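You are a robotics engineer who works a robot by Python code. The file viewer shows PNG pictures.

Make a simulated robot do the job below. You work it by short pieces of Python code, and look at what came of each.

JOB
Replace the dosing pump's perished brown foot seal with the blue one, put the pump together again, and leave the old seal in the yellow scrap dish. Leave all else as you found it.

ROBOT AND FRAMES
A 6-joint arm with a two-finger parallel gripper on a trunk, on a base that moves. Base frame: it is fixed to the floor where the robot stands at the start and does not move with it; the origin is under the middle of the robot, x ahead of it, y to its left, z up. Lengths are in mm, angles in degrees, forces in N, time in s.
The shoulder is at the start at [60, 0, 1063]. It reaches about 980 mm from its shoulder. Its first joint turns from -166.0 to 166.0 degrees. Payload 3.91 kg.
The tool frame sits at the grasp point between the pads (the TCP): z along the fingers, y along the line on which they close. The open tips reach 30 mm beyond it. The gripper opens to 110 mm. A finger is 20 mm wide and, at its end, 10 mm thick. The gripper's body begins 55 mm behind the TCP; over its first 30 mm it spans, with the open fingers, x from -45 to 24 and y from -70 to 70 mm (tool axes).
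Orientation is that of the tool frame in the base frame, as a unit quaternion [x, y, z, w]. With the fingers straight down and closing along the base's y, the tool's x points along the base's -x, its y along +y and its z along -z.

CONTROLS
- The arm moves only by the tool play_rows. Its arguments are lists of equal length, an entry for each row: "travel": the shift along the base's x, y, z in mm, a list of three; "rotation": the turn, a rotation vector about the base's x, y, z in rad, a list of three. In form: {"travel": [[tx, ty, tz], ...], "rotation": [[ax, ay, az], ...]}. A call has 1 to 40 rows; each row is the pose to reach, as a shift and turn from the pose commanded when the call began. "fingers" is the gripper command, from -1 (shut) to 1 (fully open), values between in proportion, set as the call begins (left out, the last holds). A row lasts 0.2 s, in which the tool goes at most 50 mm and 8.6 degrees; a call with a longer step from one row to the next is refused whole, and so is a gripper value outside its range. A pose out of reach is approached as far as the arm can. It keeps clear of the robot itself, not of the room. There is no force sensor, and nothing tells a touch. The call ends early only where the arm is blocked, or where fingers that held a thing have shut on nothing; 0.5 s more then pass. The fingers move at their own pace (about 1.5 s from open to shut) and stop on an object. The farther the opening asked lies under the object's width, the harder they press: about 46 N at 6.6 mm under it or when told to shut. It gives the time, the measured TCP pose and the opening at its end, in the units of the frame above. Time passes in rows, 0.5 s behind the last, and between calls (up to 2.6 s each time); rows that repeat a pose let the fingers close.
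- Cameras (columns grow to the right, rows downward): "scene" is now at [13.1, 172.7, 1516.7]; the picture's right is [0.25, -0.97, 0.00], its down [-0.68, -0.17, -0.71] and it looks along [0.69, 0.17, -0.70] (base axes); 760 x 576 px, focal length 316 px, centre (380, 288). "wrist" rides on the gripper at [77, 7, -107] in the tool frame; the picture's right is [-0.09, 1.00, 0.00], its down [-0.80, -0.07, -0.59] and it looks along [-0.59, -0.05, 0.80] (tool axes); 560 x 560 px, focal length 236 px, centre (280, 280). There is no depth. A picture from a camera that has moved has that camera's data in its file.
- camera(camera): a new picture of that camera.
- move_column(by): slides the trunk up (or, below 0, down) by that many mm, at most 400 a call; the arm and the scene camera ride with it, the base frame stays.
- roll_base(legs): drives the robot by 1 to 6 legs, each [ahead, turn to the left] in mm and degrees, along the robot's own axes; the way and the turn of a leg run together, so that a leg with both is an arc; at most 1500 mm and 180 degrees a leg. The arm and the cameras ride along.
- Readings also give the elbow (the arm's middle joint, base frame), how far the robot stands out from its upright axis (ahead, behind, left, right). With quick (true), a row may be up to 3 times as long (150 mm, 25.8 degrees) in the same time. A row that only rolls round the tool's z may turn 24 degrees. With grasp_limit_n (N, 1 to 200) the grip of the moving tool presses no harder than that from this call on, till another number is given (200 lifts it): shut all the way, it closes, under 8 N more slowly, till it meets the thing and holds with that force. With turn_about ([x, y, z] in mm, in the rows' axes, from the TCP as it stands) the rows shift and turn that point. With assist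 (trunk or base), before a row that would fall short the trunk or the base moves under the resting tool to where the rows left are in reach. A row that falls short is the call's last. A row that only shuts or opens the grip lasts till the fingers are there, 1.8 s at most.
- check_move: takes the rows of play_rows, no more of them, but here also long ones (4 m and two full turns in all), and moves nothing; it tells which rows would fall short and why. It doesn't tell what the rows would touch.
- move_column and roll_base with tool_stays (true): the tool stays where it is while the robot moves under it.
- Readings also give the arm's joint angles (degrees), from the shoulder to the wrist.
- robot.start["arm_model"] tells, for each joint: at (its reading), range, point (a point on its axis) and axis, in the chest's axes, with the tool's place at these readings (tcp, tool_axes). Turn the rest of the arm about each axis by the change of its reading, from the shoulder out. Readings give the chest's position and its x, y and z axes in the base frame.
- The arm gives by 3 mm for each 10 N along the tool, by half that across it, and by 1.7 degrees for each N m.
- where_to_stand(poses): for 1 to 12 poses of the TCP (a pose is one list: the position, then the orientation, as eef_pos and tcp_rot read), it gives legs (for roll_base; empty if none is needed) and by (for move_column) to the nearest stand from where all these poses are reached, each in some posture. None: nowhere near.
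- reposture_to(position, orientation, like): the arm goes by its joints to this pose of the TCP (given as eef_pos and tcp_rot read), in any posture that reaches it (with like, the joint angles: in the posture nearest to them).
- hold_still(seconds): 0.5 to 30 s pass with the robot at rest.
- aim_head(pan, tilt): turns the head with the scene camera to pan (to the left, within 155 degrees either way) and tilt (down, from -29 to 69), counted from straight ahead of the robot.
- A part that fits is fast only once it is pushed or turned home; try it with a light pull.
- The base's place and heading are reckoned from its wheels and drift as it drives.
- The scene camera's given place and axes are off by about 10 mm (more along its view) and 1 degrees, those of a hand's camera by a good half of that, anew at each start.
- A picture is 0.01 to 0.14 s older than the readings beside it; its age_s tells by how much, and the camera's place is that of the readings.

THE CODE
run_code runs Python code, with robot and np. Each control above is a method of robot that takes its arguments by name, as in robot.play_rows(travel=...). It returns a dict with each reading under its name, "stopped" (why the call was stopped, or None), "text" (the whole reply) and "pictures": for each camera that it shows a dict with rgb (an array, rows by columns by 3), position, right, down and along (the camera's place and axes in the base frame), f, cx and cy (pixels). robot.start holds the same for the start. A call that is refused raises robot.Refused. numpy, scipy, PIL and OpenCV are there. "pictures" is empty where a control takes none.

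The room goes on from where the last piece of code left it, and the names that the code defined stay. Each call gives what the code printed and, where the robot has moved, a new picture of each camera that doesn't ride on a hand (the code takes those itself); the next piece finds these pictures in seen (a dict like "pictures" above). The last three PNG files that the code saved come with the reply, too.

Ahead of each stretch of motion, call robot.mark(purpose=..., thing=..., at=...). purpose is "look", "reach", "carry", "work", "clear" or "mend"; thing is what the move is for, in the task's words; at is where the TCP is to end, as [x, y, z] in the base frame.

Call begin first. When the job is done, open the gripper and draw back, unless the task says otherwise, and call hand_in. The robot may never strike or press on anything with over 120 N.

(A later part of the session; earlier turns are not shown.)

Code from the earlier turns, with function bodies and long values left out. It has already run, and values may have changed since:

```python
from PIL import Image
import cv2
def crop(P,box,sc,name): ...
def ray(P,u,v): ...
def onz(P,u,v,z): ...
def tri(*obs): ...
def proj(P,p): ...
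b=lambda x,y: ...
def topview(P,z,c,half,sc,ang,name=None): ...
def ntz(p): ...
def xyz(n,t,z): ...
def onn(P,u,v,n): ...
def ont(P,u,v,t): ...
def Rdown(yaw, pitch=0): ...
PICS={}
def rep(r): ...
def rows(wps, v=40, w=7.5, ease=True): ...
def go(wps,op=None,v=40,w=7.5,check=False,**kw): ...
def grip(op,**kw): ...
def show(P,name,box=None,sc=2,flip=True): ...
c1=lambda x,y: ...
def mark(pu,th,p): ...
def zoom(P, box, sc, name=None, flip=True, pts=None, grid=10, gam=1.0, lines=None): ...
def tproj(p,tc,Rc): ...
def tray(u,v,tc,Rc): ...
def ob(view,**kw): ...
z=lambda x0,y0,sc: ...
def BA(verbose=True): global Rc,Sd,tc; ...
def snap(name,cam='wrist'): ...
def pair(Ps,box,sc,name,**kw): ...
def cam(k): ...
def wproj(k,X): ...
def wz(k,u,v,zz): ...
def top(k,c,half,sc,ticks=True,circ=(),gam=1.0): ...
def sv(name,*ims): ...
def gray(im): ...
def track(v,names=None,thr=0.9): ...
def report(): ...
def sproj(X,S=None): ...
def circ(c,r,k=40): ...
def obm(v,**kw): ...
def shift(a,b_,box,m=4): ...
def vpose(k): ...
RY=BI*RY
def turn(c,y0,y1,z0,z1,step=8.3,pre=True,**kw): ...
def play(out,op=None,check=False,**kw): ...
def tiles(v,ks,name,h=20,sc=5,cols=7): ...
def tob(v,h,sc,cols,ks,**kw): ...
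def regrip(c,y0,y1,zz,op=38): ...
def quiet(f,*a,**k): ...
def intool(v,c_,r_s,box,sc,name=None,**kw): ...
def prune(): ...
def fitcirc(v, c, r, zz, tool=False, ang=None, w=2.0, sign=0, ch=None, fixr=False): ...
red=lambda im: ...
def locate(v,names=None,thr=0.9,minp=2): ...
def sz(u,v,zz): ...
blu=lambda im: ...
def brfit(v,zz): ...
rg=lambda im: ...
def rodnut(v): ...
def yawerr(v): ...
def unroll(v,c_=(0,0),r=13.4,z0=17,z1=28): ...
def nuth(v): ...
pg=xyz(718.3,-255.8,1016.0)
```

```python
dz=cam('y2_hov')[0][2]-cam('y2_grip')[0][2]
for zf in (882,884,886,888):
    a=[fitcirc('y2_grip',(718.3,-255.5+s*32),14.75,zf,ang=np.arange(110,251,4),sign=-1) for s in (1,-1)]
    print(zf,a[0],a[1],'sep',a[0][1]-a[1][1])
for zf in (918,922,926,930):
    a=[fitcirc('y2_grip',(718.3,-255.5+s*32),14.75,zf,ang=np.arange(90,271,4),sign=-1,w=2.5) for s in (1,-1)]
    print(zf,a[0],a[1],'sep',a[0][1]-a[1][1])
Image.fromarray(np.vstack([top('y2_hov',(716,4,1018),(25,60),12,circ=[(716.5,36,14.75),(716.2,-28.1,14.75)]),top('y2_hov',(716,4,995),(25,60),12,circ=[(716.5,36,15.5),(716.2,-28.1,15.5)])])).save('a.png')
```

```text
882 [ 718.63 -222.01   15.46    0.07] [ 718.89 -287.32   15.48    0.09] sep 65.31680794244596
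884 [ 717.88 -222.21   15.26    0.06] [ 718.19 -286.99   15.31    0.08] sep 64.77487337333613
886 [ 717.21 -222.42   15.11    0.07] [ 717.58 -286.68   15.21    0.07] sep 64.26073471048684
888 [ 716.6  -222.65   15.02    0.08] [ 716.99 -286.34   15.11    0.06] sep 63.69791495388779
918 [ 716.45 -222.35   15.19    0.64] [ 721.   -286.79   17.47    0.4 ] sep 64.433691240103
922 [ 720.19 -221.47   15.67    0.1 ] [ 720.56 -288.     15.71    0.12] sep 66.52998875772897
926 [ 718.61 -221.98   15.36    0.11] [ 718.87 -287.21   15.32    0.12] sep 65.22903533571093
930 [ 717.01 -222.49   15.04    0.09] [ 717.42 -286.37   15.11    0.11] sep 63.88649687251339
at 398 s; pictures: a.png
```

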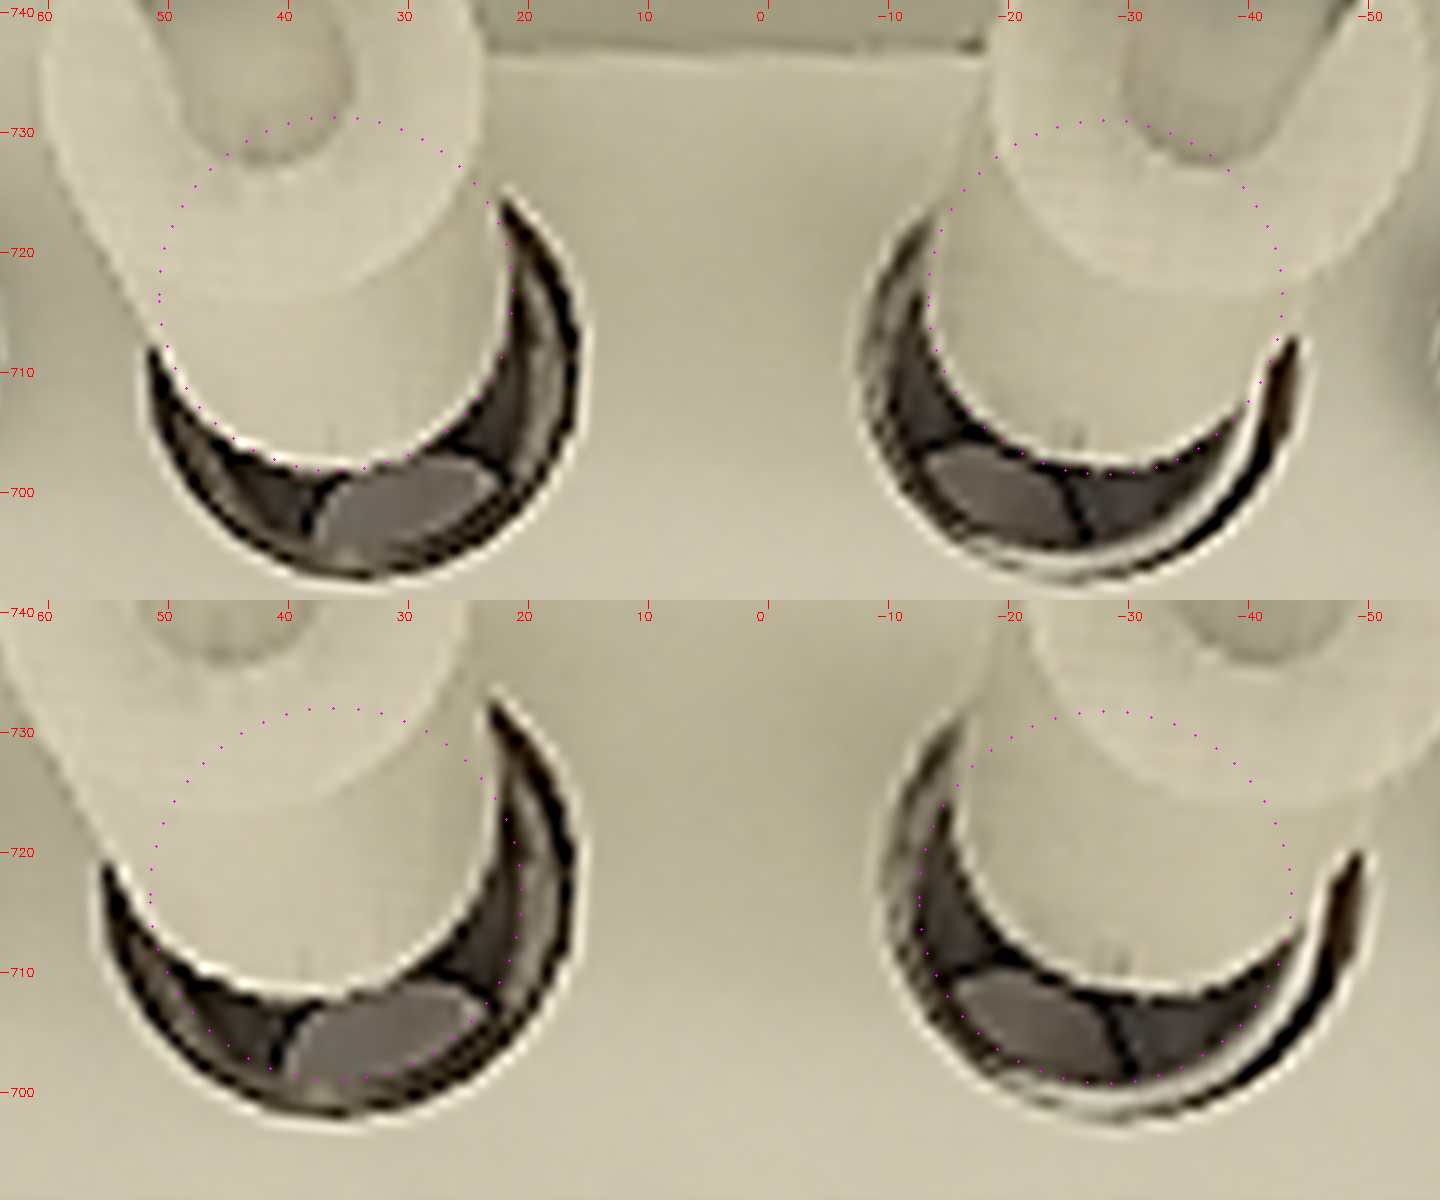

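```python
print([fitcirc('y2_hov',(716.4,3.9+s*32),15,1020,ang=np.arange(130,241,4),sign=-1,fixr=True) for s in (1,-1)])
mark('carry','plunger pair into the barrels',xyz(717.0,3.9,1054))
go([(xyz(717,3.9,1130),RY),(xyz(717,3.9,1119),RY)],v=[6,2.2])
snap('y2_in'); locate('y2_in',thr=0.8)
pair(['y2_hov','y2_in'],(205,255,365,405),6,'a.png',grid=10)
for a in ['y2_hov']:
    print(a,shift(a,'y2_in',(218,278,246,312),6),shift(a,'y2_in',(322,268,352,304),6),shift(a,'y2_in',(234,334,258,356),6),shift(a,'y2_in',(308,328,334,350),6))
```

```text
[array([716.12,  36.35,  15.  ,   0.11]), array([716.42, -27.48,  15.  ,   0.08])]
t 399.9 ntz [ 716.84    3.93 1118.8 ] cmd [ 717.     3.9 1119. ] rot err [ 0.01  0.48 -0.02] w 93.2 stop None J [0.3, 14.6, 0.0, 99.5, 0.2, 66.4, 0.2]
y2_in eef-cmd [-0.16  0.03 -0.2 ] cam-cmd [ 1.55 -0.45 -1.42] rot [0.26 0.21 0.04]
y2_in ['mLBL', 'ringLL', 'ringLR', 'discL', 'tsL', 'mRBL', 'mRBR', 'r3f', 'r4f', 'r1n', 'r2n', 'r3n', 'r4n', 'big1', 'big2', 'sm1', 'pin1', 'pin2', 'baseFL', 'baseFR', 'rodL', 'rodR', 'vR'] true [ 717.75    4.12 1118.56] true-cmd [ 0.75  0.22 -0.44] rot [0.23 0.23 0.08]
y2_hov (-0.125, 0.0, 0.98) (0.0, 0.0, 0.98) (0.125, 0.0, 0.96) (0.125, 0.0, 0.94)
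at 400 s; pictures: scene, a.png
```

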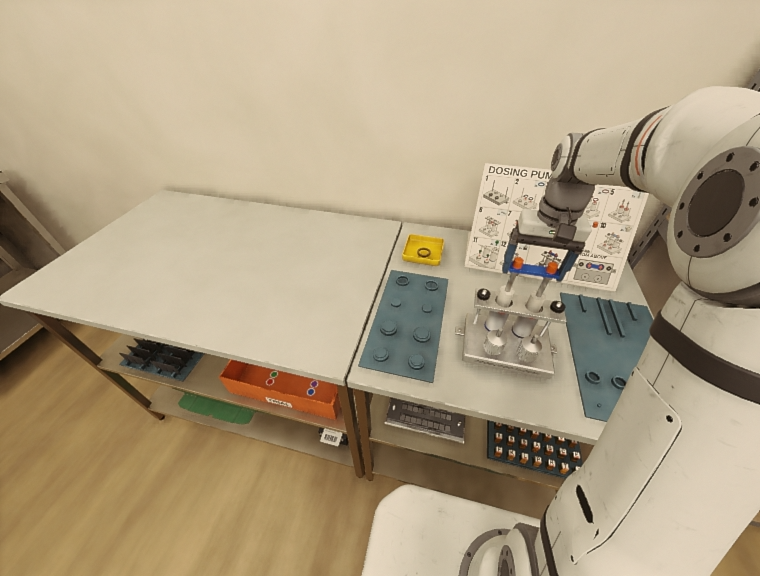

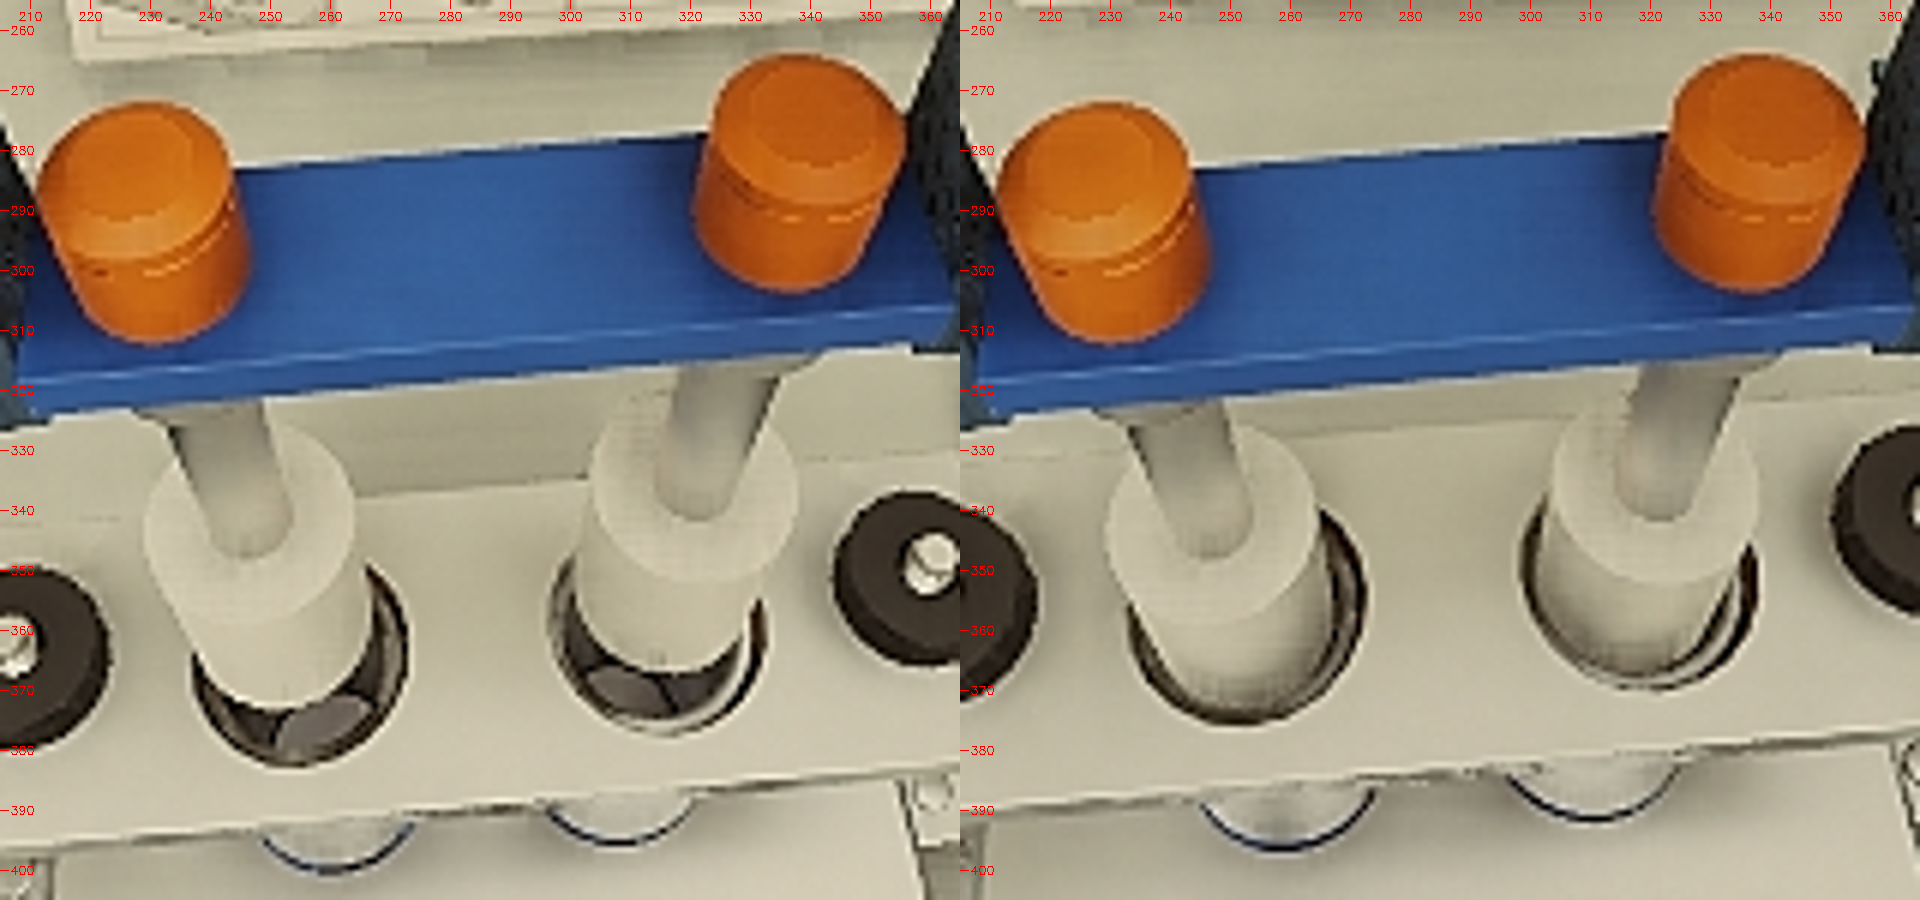

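```python
mark('carry','plunger pair into the barrels',xyz(717.0,3.9,1054))
r=go([(xyz(717,3.9,1109),RY)],v=3.4)
z=ntz(np.array(r['eef_pos']))[2]
if z<1111:
    r=go([(xyz(716.8,3.9,1064),RY),(xyz(716.8,3.9,1056),RY)],v=[6.5,3])
snap('y2_dn'); locate('y2_dn',thr=0.8)
pair(['y_grip','y2_dn'],(150,250,420,400),3.6,'a.png',grid=20)
for a in ['y2_hov']:
    print(a,shift(a,'y2_dn',(218,278,246,312),6),shift(a,'y2_dn',(322,268,352,304),6))
```

```text
t 400.9 ntz [ 717.11    3.58 1107.  ] cmd [ 717.     3.9 1109. ] rot err [ 0.01  0.48 -0.02] w 93.2 stop None J [0.3, 15.2, 0.0, 100.6, 0.2, 64.7, 0.2]
t 403.4 ntz [ 719.71    3.68 1054.4 ] cmd [ 716.8    3.9 1056. ] rot err [ 0.01  0.48 -0.02] w 93.2 stop None J [0.4, 18.2, 0.0, 105.0, 0.2, 57.3, 0.1]
y2_dn eef-cmd [ 2.91 -0.22 -1.6 ] cam-cmd [ 1.62  0.09 -1.97] rot [0.22 0.32 0.02]
y2_dn ['mLBL', 'ringLL', 'ringLR', 'discL', 'mRBR', 'r4f', 'r1n', 'r2n', 'r3n', 'r4n', 'big1', 'pin1', 'baseFL', 'baseFR', 'rodL', 'rodR', 'vL', 'vR'] true [ 718.49    3.46 1054.82] true-cmd [ 1.69 -0.44 -1.18] rot [0.28 0.33 0.07]
y2_hov (0.0, 0.0, 0.99) (0.0, 0.0, 0.98)
at 403 s; pictures: scene, a.png
```

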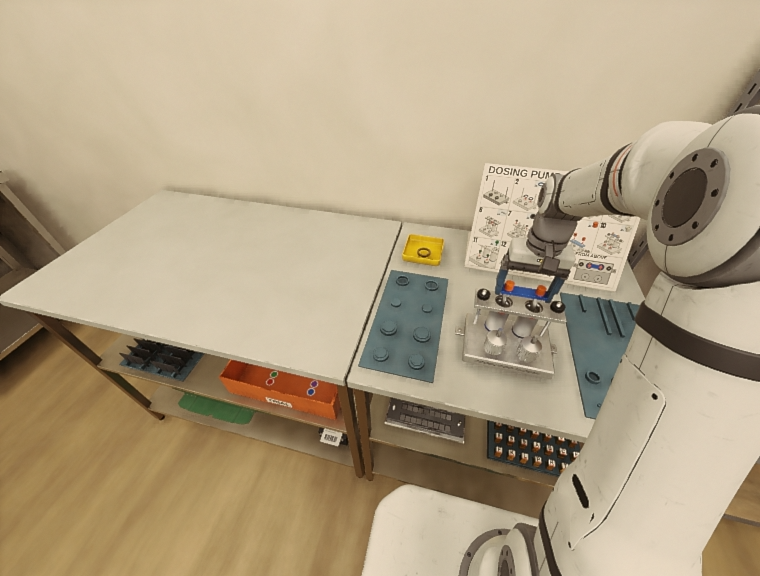

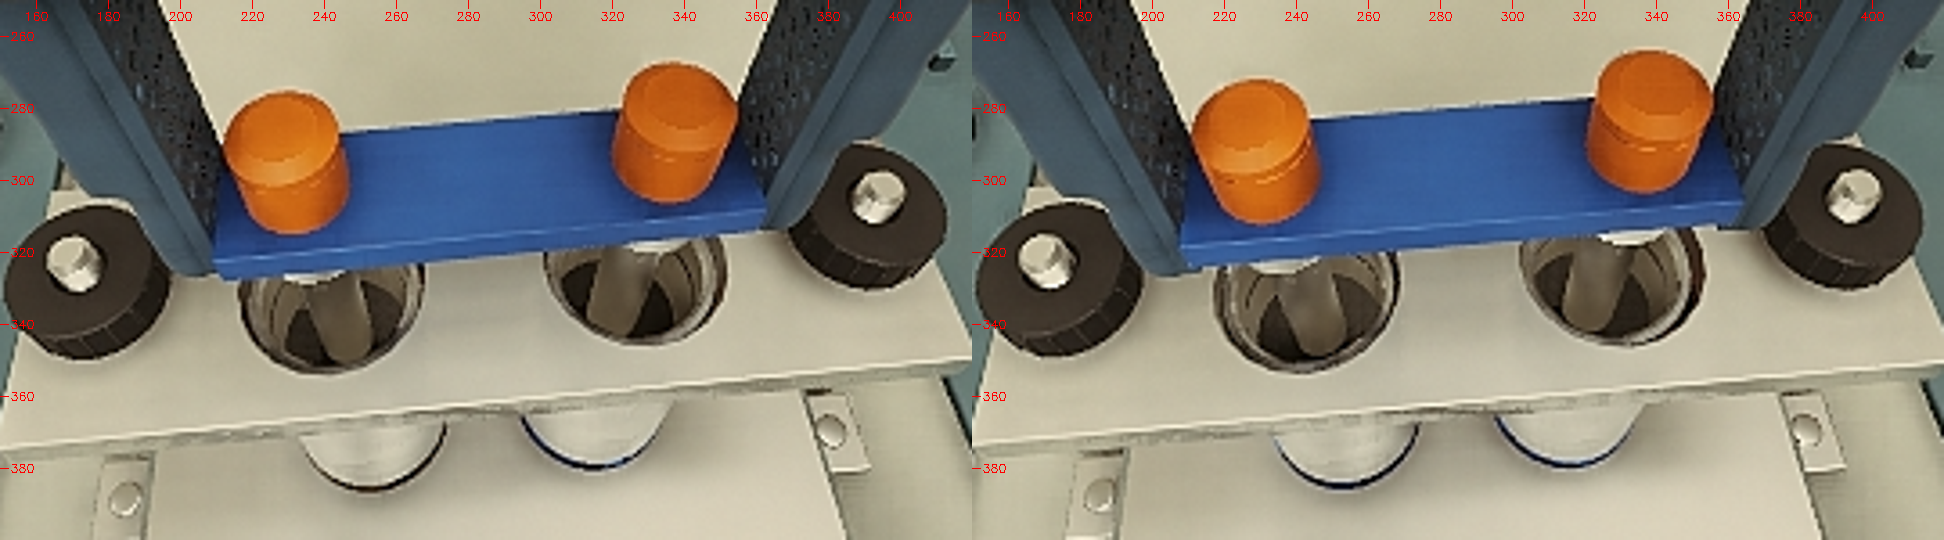

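```python
ph=xyz(715.8,3.9,1049.0)
mark('work','press the plunger pair home',ph)
r=go([(ph,RY)],v=1.8)
snap('y2_home'); locate('y2_home',thr=0.8)
pair(['y_grip','y2_home'],(150,250,420,400),3.6,'a.png',grid=20)
for a in ['y2_hov','y_grip']:
    print(a,shift(a,'y2_home',(218,278,246,312),8),shift(a,'y2_home',(322,268,352,304),8))
Image.fromarray(np.vstack([top(k,(716,4,1034),(25,60),12) for k in ('y_grip','y2_home')])).save('b.png')
```

```text
t 404.4 ntz [ 716.14    5.26 1051.3 ] cmd [ 715.8    3.9 1049. ] rot err [0.11 0.03 0.09] w 93.2 stop None J [0.4, 18.1, 0.0, 105.6, 0.2, 56.5, 0.1]
y2_home eef-cmd [0.34 1.36 2.3 ] cam-cmd [-0.56 -0.8   3.55] rot [ 0.23  0.09 -0.03]
y2_home ['mLBL', 'ringLL', 'ringLR', 'discL', 'mRBL', 'mRBR', 'r4f', 'r1n', 'r2n', 'r3n', 'r4n', 'big1', 'pin1', 'baseFL', 'baseFR', 'rodL', 'rodR', 'vL', 'vR'] true [ 716.59    3.55 1052.55] true-cmd [ 0.79 -0.35  3.55] rot [0.26 0.07 0.05]
y2_hov (0.125, -0.875, 0.91) (0.125, -0.875, 0.94)
y_grip (-0.375, -4.25, 0.92) (1.0, -4.25, 0.92)
at 404 s; pictures: scene, a.png, b.png
```

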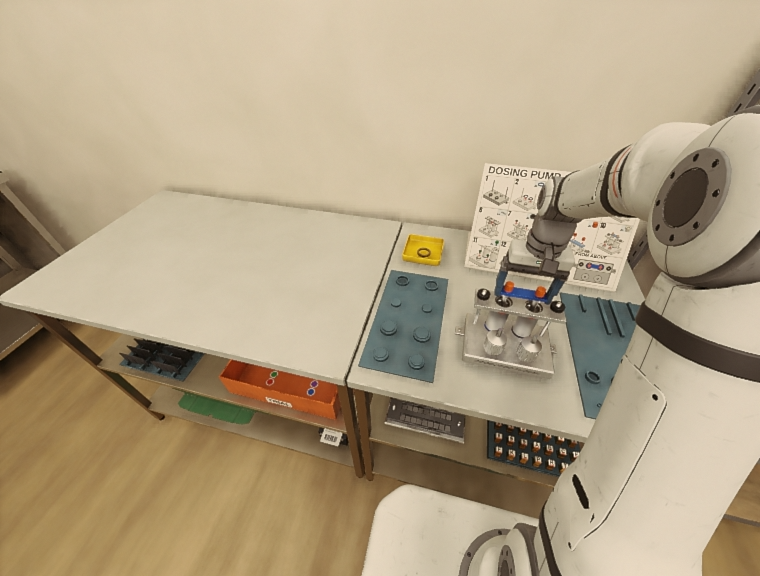

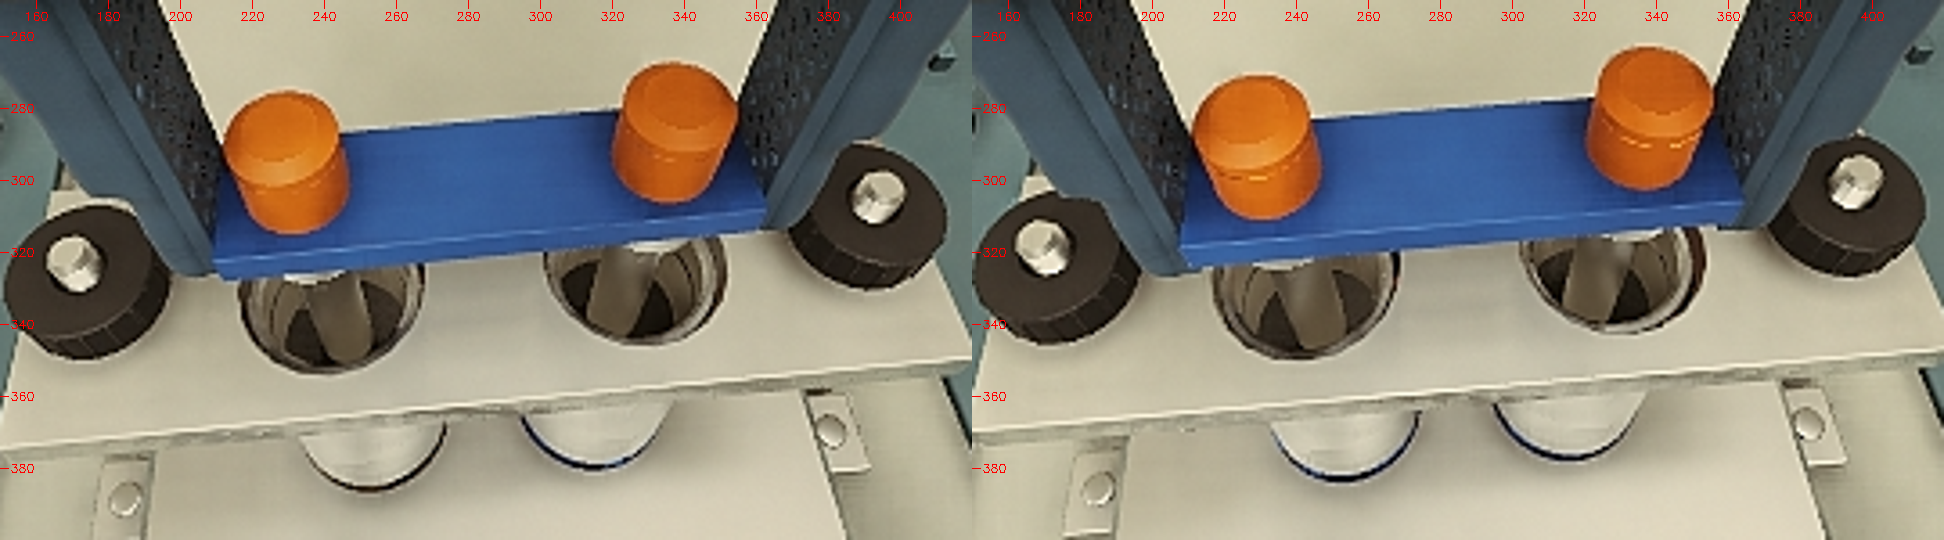

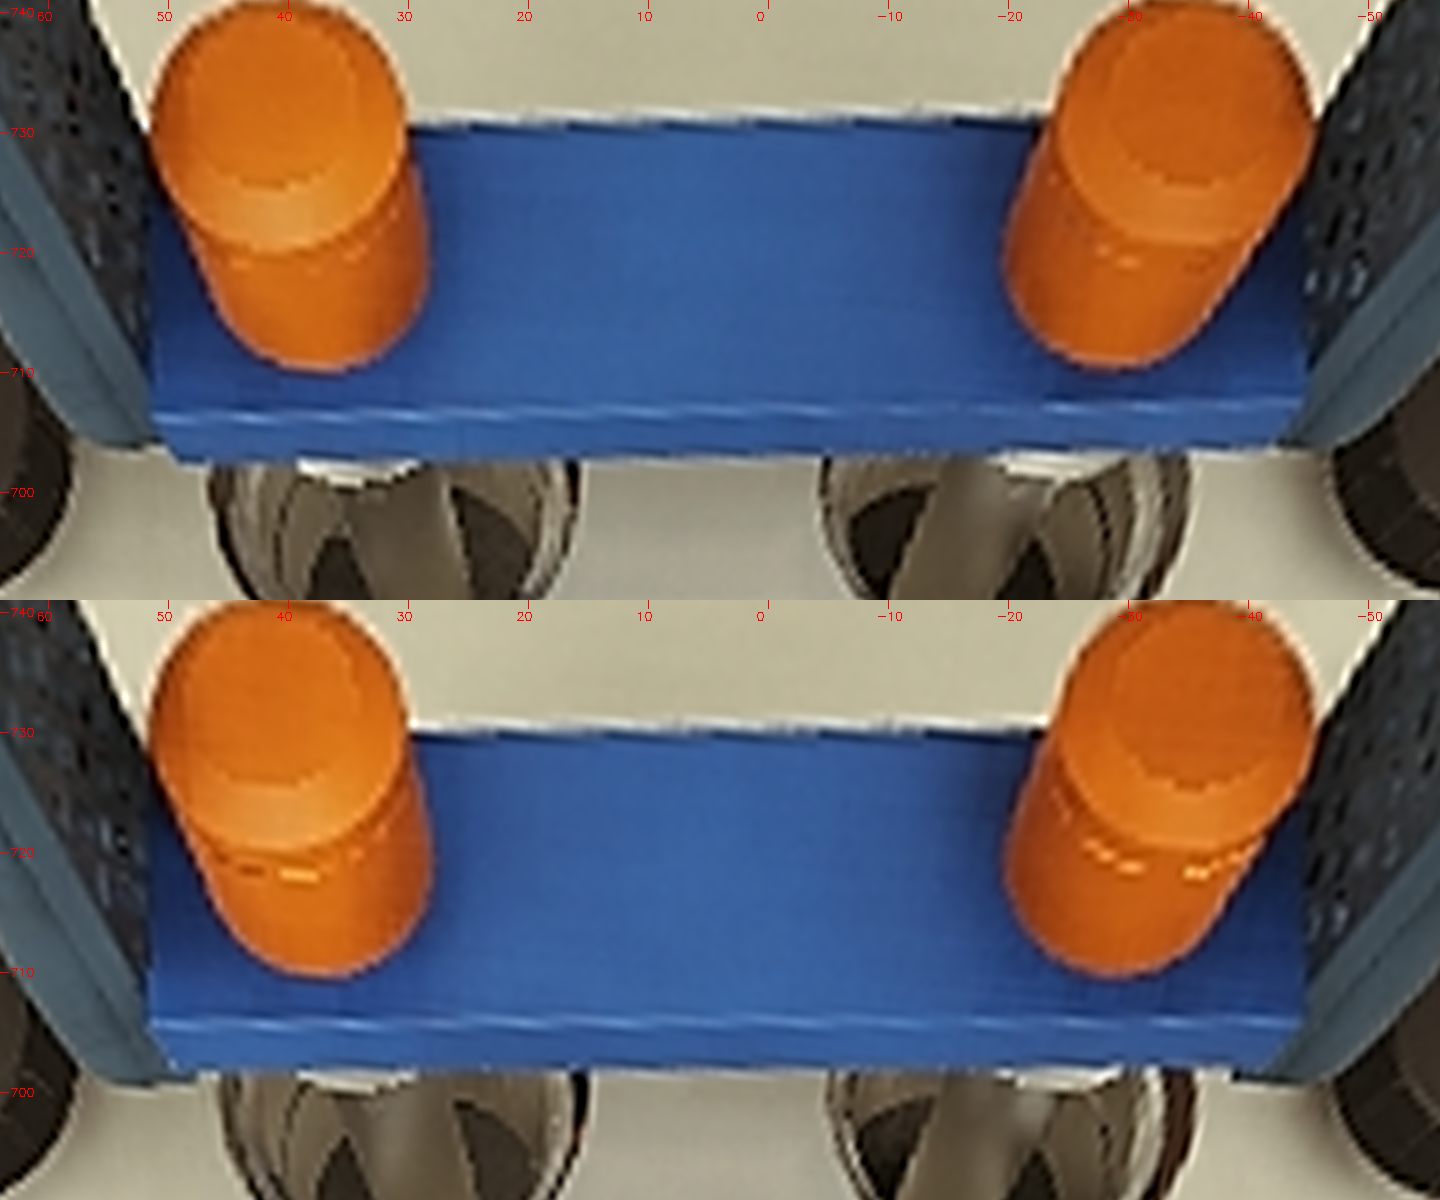

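```python
pe=xyz(640,-10,1190)
print(ntz(PICS['h1']['cmd'][0]),ntz(PICS['y_pre']['cmd'][0]))
mark('clear','reassembled pump',pe)
play([(xyz(715.8,3.9,1052.5),RY)]*3,op=110)
go([(xyz(715.8,3.9,1105),RY),(pe,RY)],v=[18,30])
snap('fin'); snap('fin_s','scene')
show(PICS['fin'],'a.png')
pair(['S1','fin_s'],(340,200,700,440),2.7,'b.png',flip=False,grid=40)
```

```text
[ 721.87  -47.61 1125.28] [ 718.87    3.39 1072.28]
t 405.1 ntz [ 716.74    4.2  1051.3 ] cmd [ 715.8    3.9 1052.5] rot err [0.08 0.14 0.09] w 109.8 stop None J [0.4, 18.2, 0.0, 105.7, 0.2, 56.4, 0.1]
t 407.4 ntz [ 639.37  -10.44 1188.9 ] cmd [ 640.  -10. 1190.] rot err [0.08 0.14 0.09] w 109.8 stop None J [2.3, 1.1, 0.0, 105.2, 0.2, 73.9, -1.7]
fin eef-cmd [-0.63 -0.44 -1.1 ] cam-cmd [-1.32 -0.12 -0.57] rot [0.23 0.1  0.08]
at 407 s; pictures: scene, a.png, b.png
```

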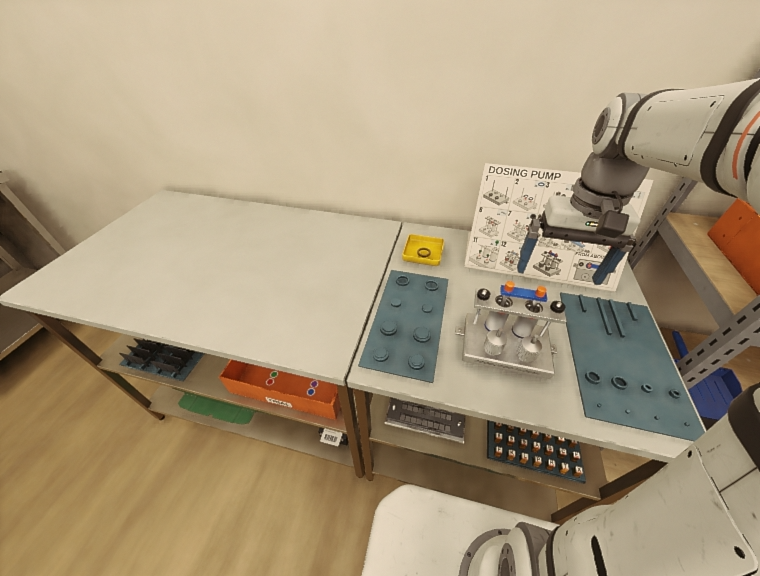

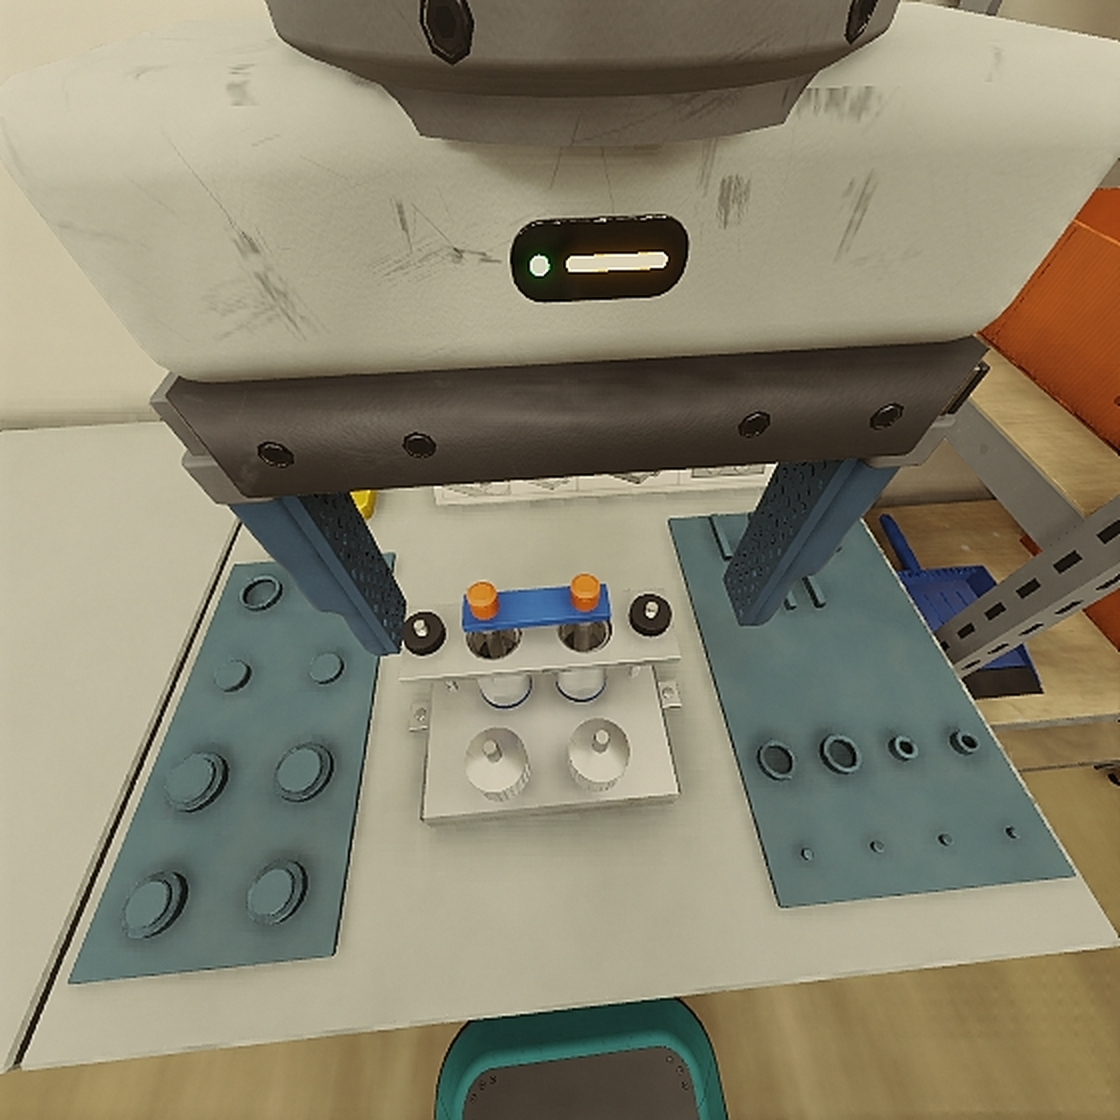

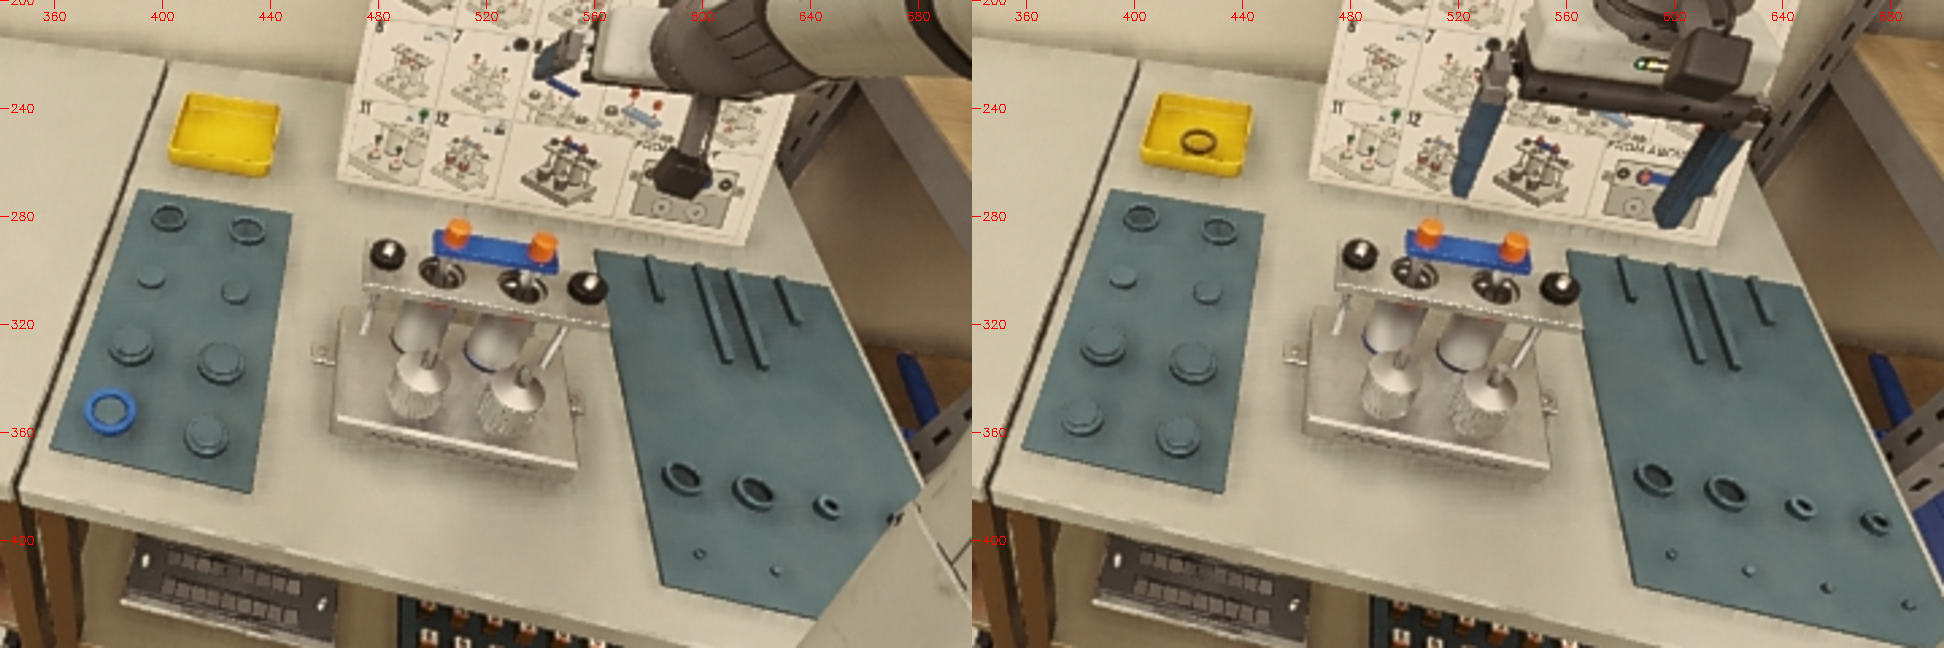

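```python
pair(['S1','fin_s'],(455,272,575,382),8,'a.png',flip=False,grid=20)
Image.fromarray(np.vstack([top(k,(716,4,1013),(32,105),8,gam=0.7) for k in ('y_up40','y2_in','y_grip','y2_home')])).save('b.png')
def sh(a,b_,box,m=3):
    A_=gray(PICS[a]['rgb']); B_=gray(PICS[b_]['rgb']); x0,y0,x1,y1=box; up=lambda im:cv2.resize(im,None,fx=8,fy=8,interpolation=cv2.INTER_CUBIC)
    r=cv2.matchTemplate(up(B_[y0-m:y1+m,x0-m:x1+m]),up(A_[y0:y1,x0:x1]),cv2.TM_CCOEFF_NORMED); i,j=np.unravel_index(r.argmax(),r.shape); return (j/8-m,i/8-m,round(float(r.max()),2))
for n_,b in dict(nutL=(474,286,492,303),nutR=(548,298,566,315),yoke=(498,279,549,302),base=(460,345,556,376),mat=(580,365,655,395),dish=(400,232,446,245)).items(): print(n_,sh('S1','fin_s',b))
```

```text
nutL (np.float64(0.125), np.float64(0.0), 0.99)
nutR (np.float64(0.125), np.float64(0.125), 0.99)
yoke (np.float64(0.125), np.float64(0.125), 0.96)
base (np.float64(-0.125), np.float64(0.0), 0.97)
mat (np.float64(0.125), np.float64(0.125), 0.99)
dish (np.float64(0.0), np.float64(0.0), 0.98)
at 407 s; pictures: a.png
```

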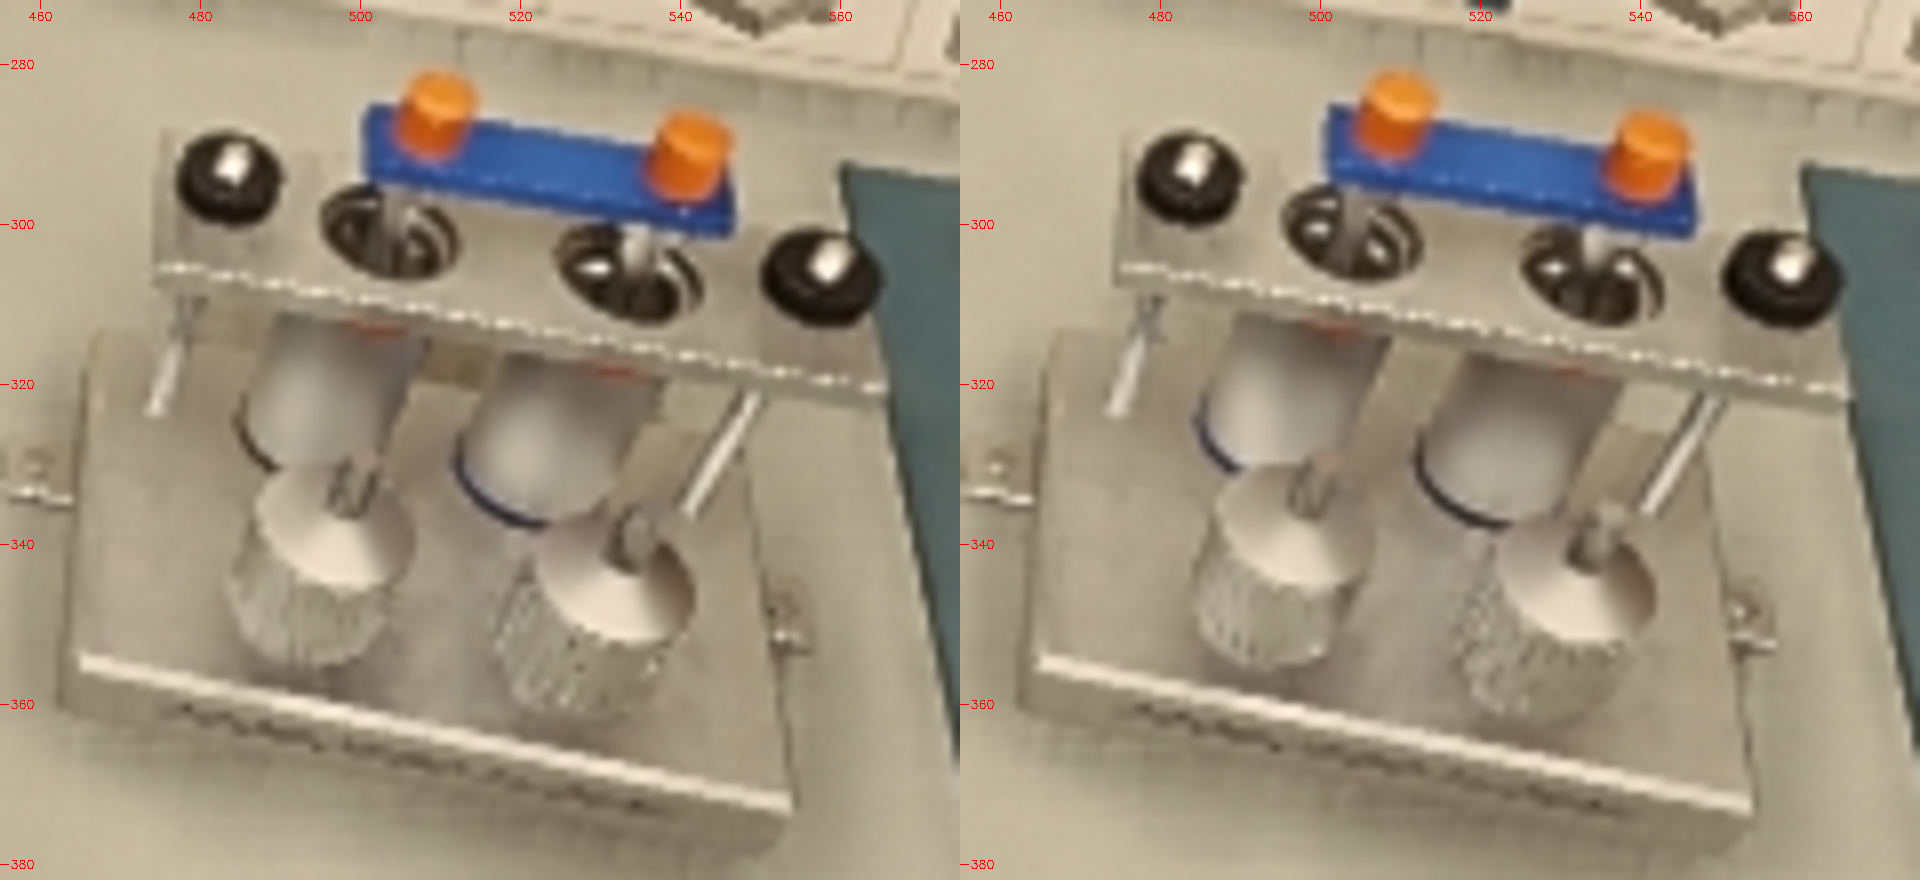

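Request:
hand_in()

```text
Handed in.
```

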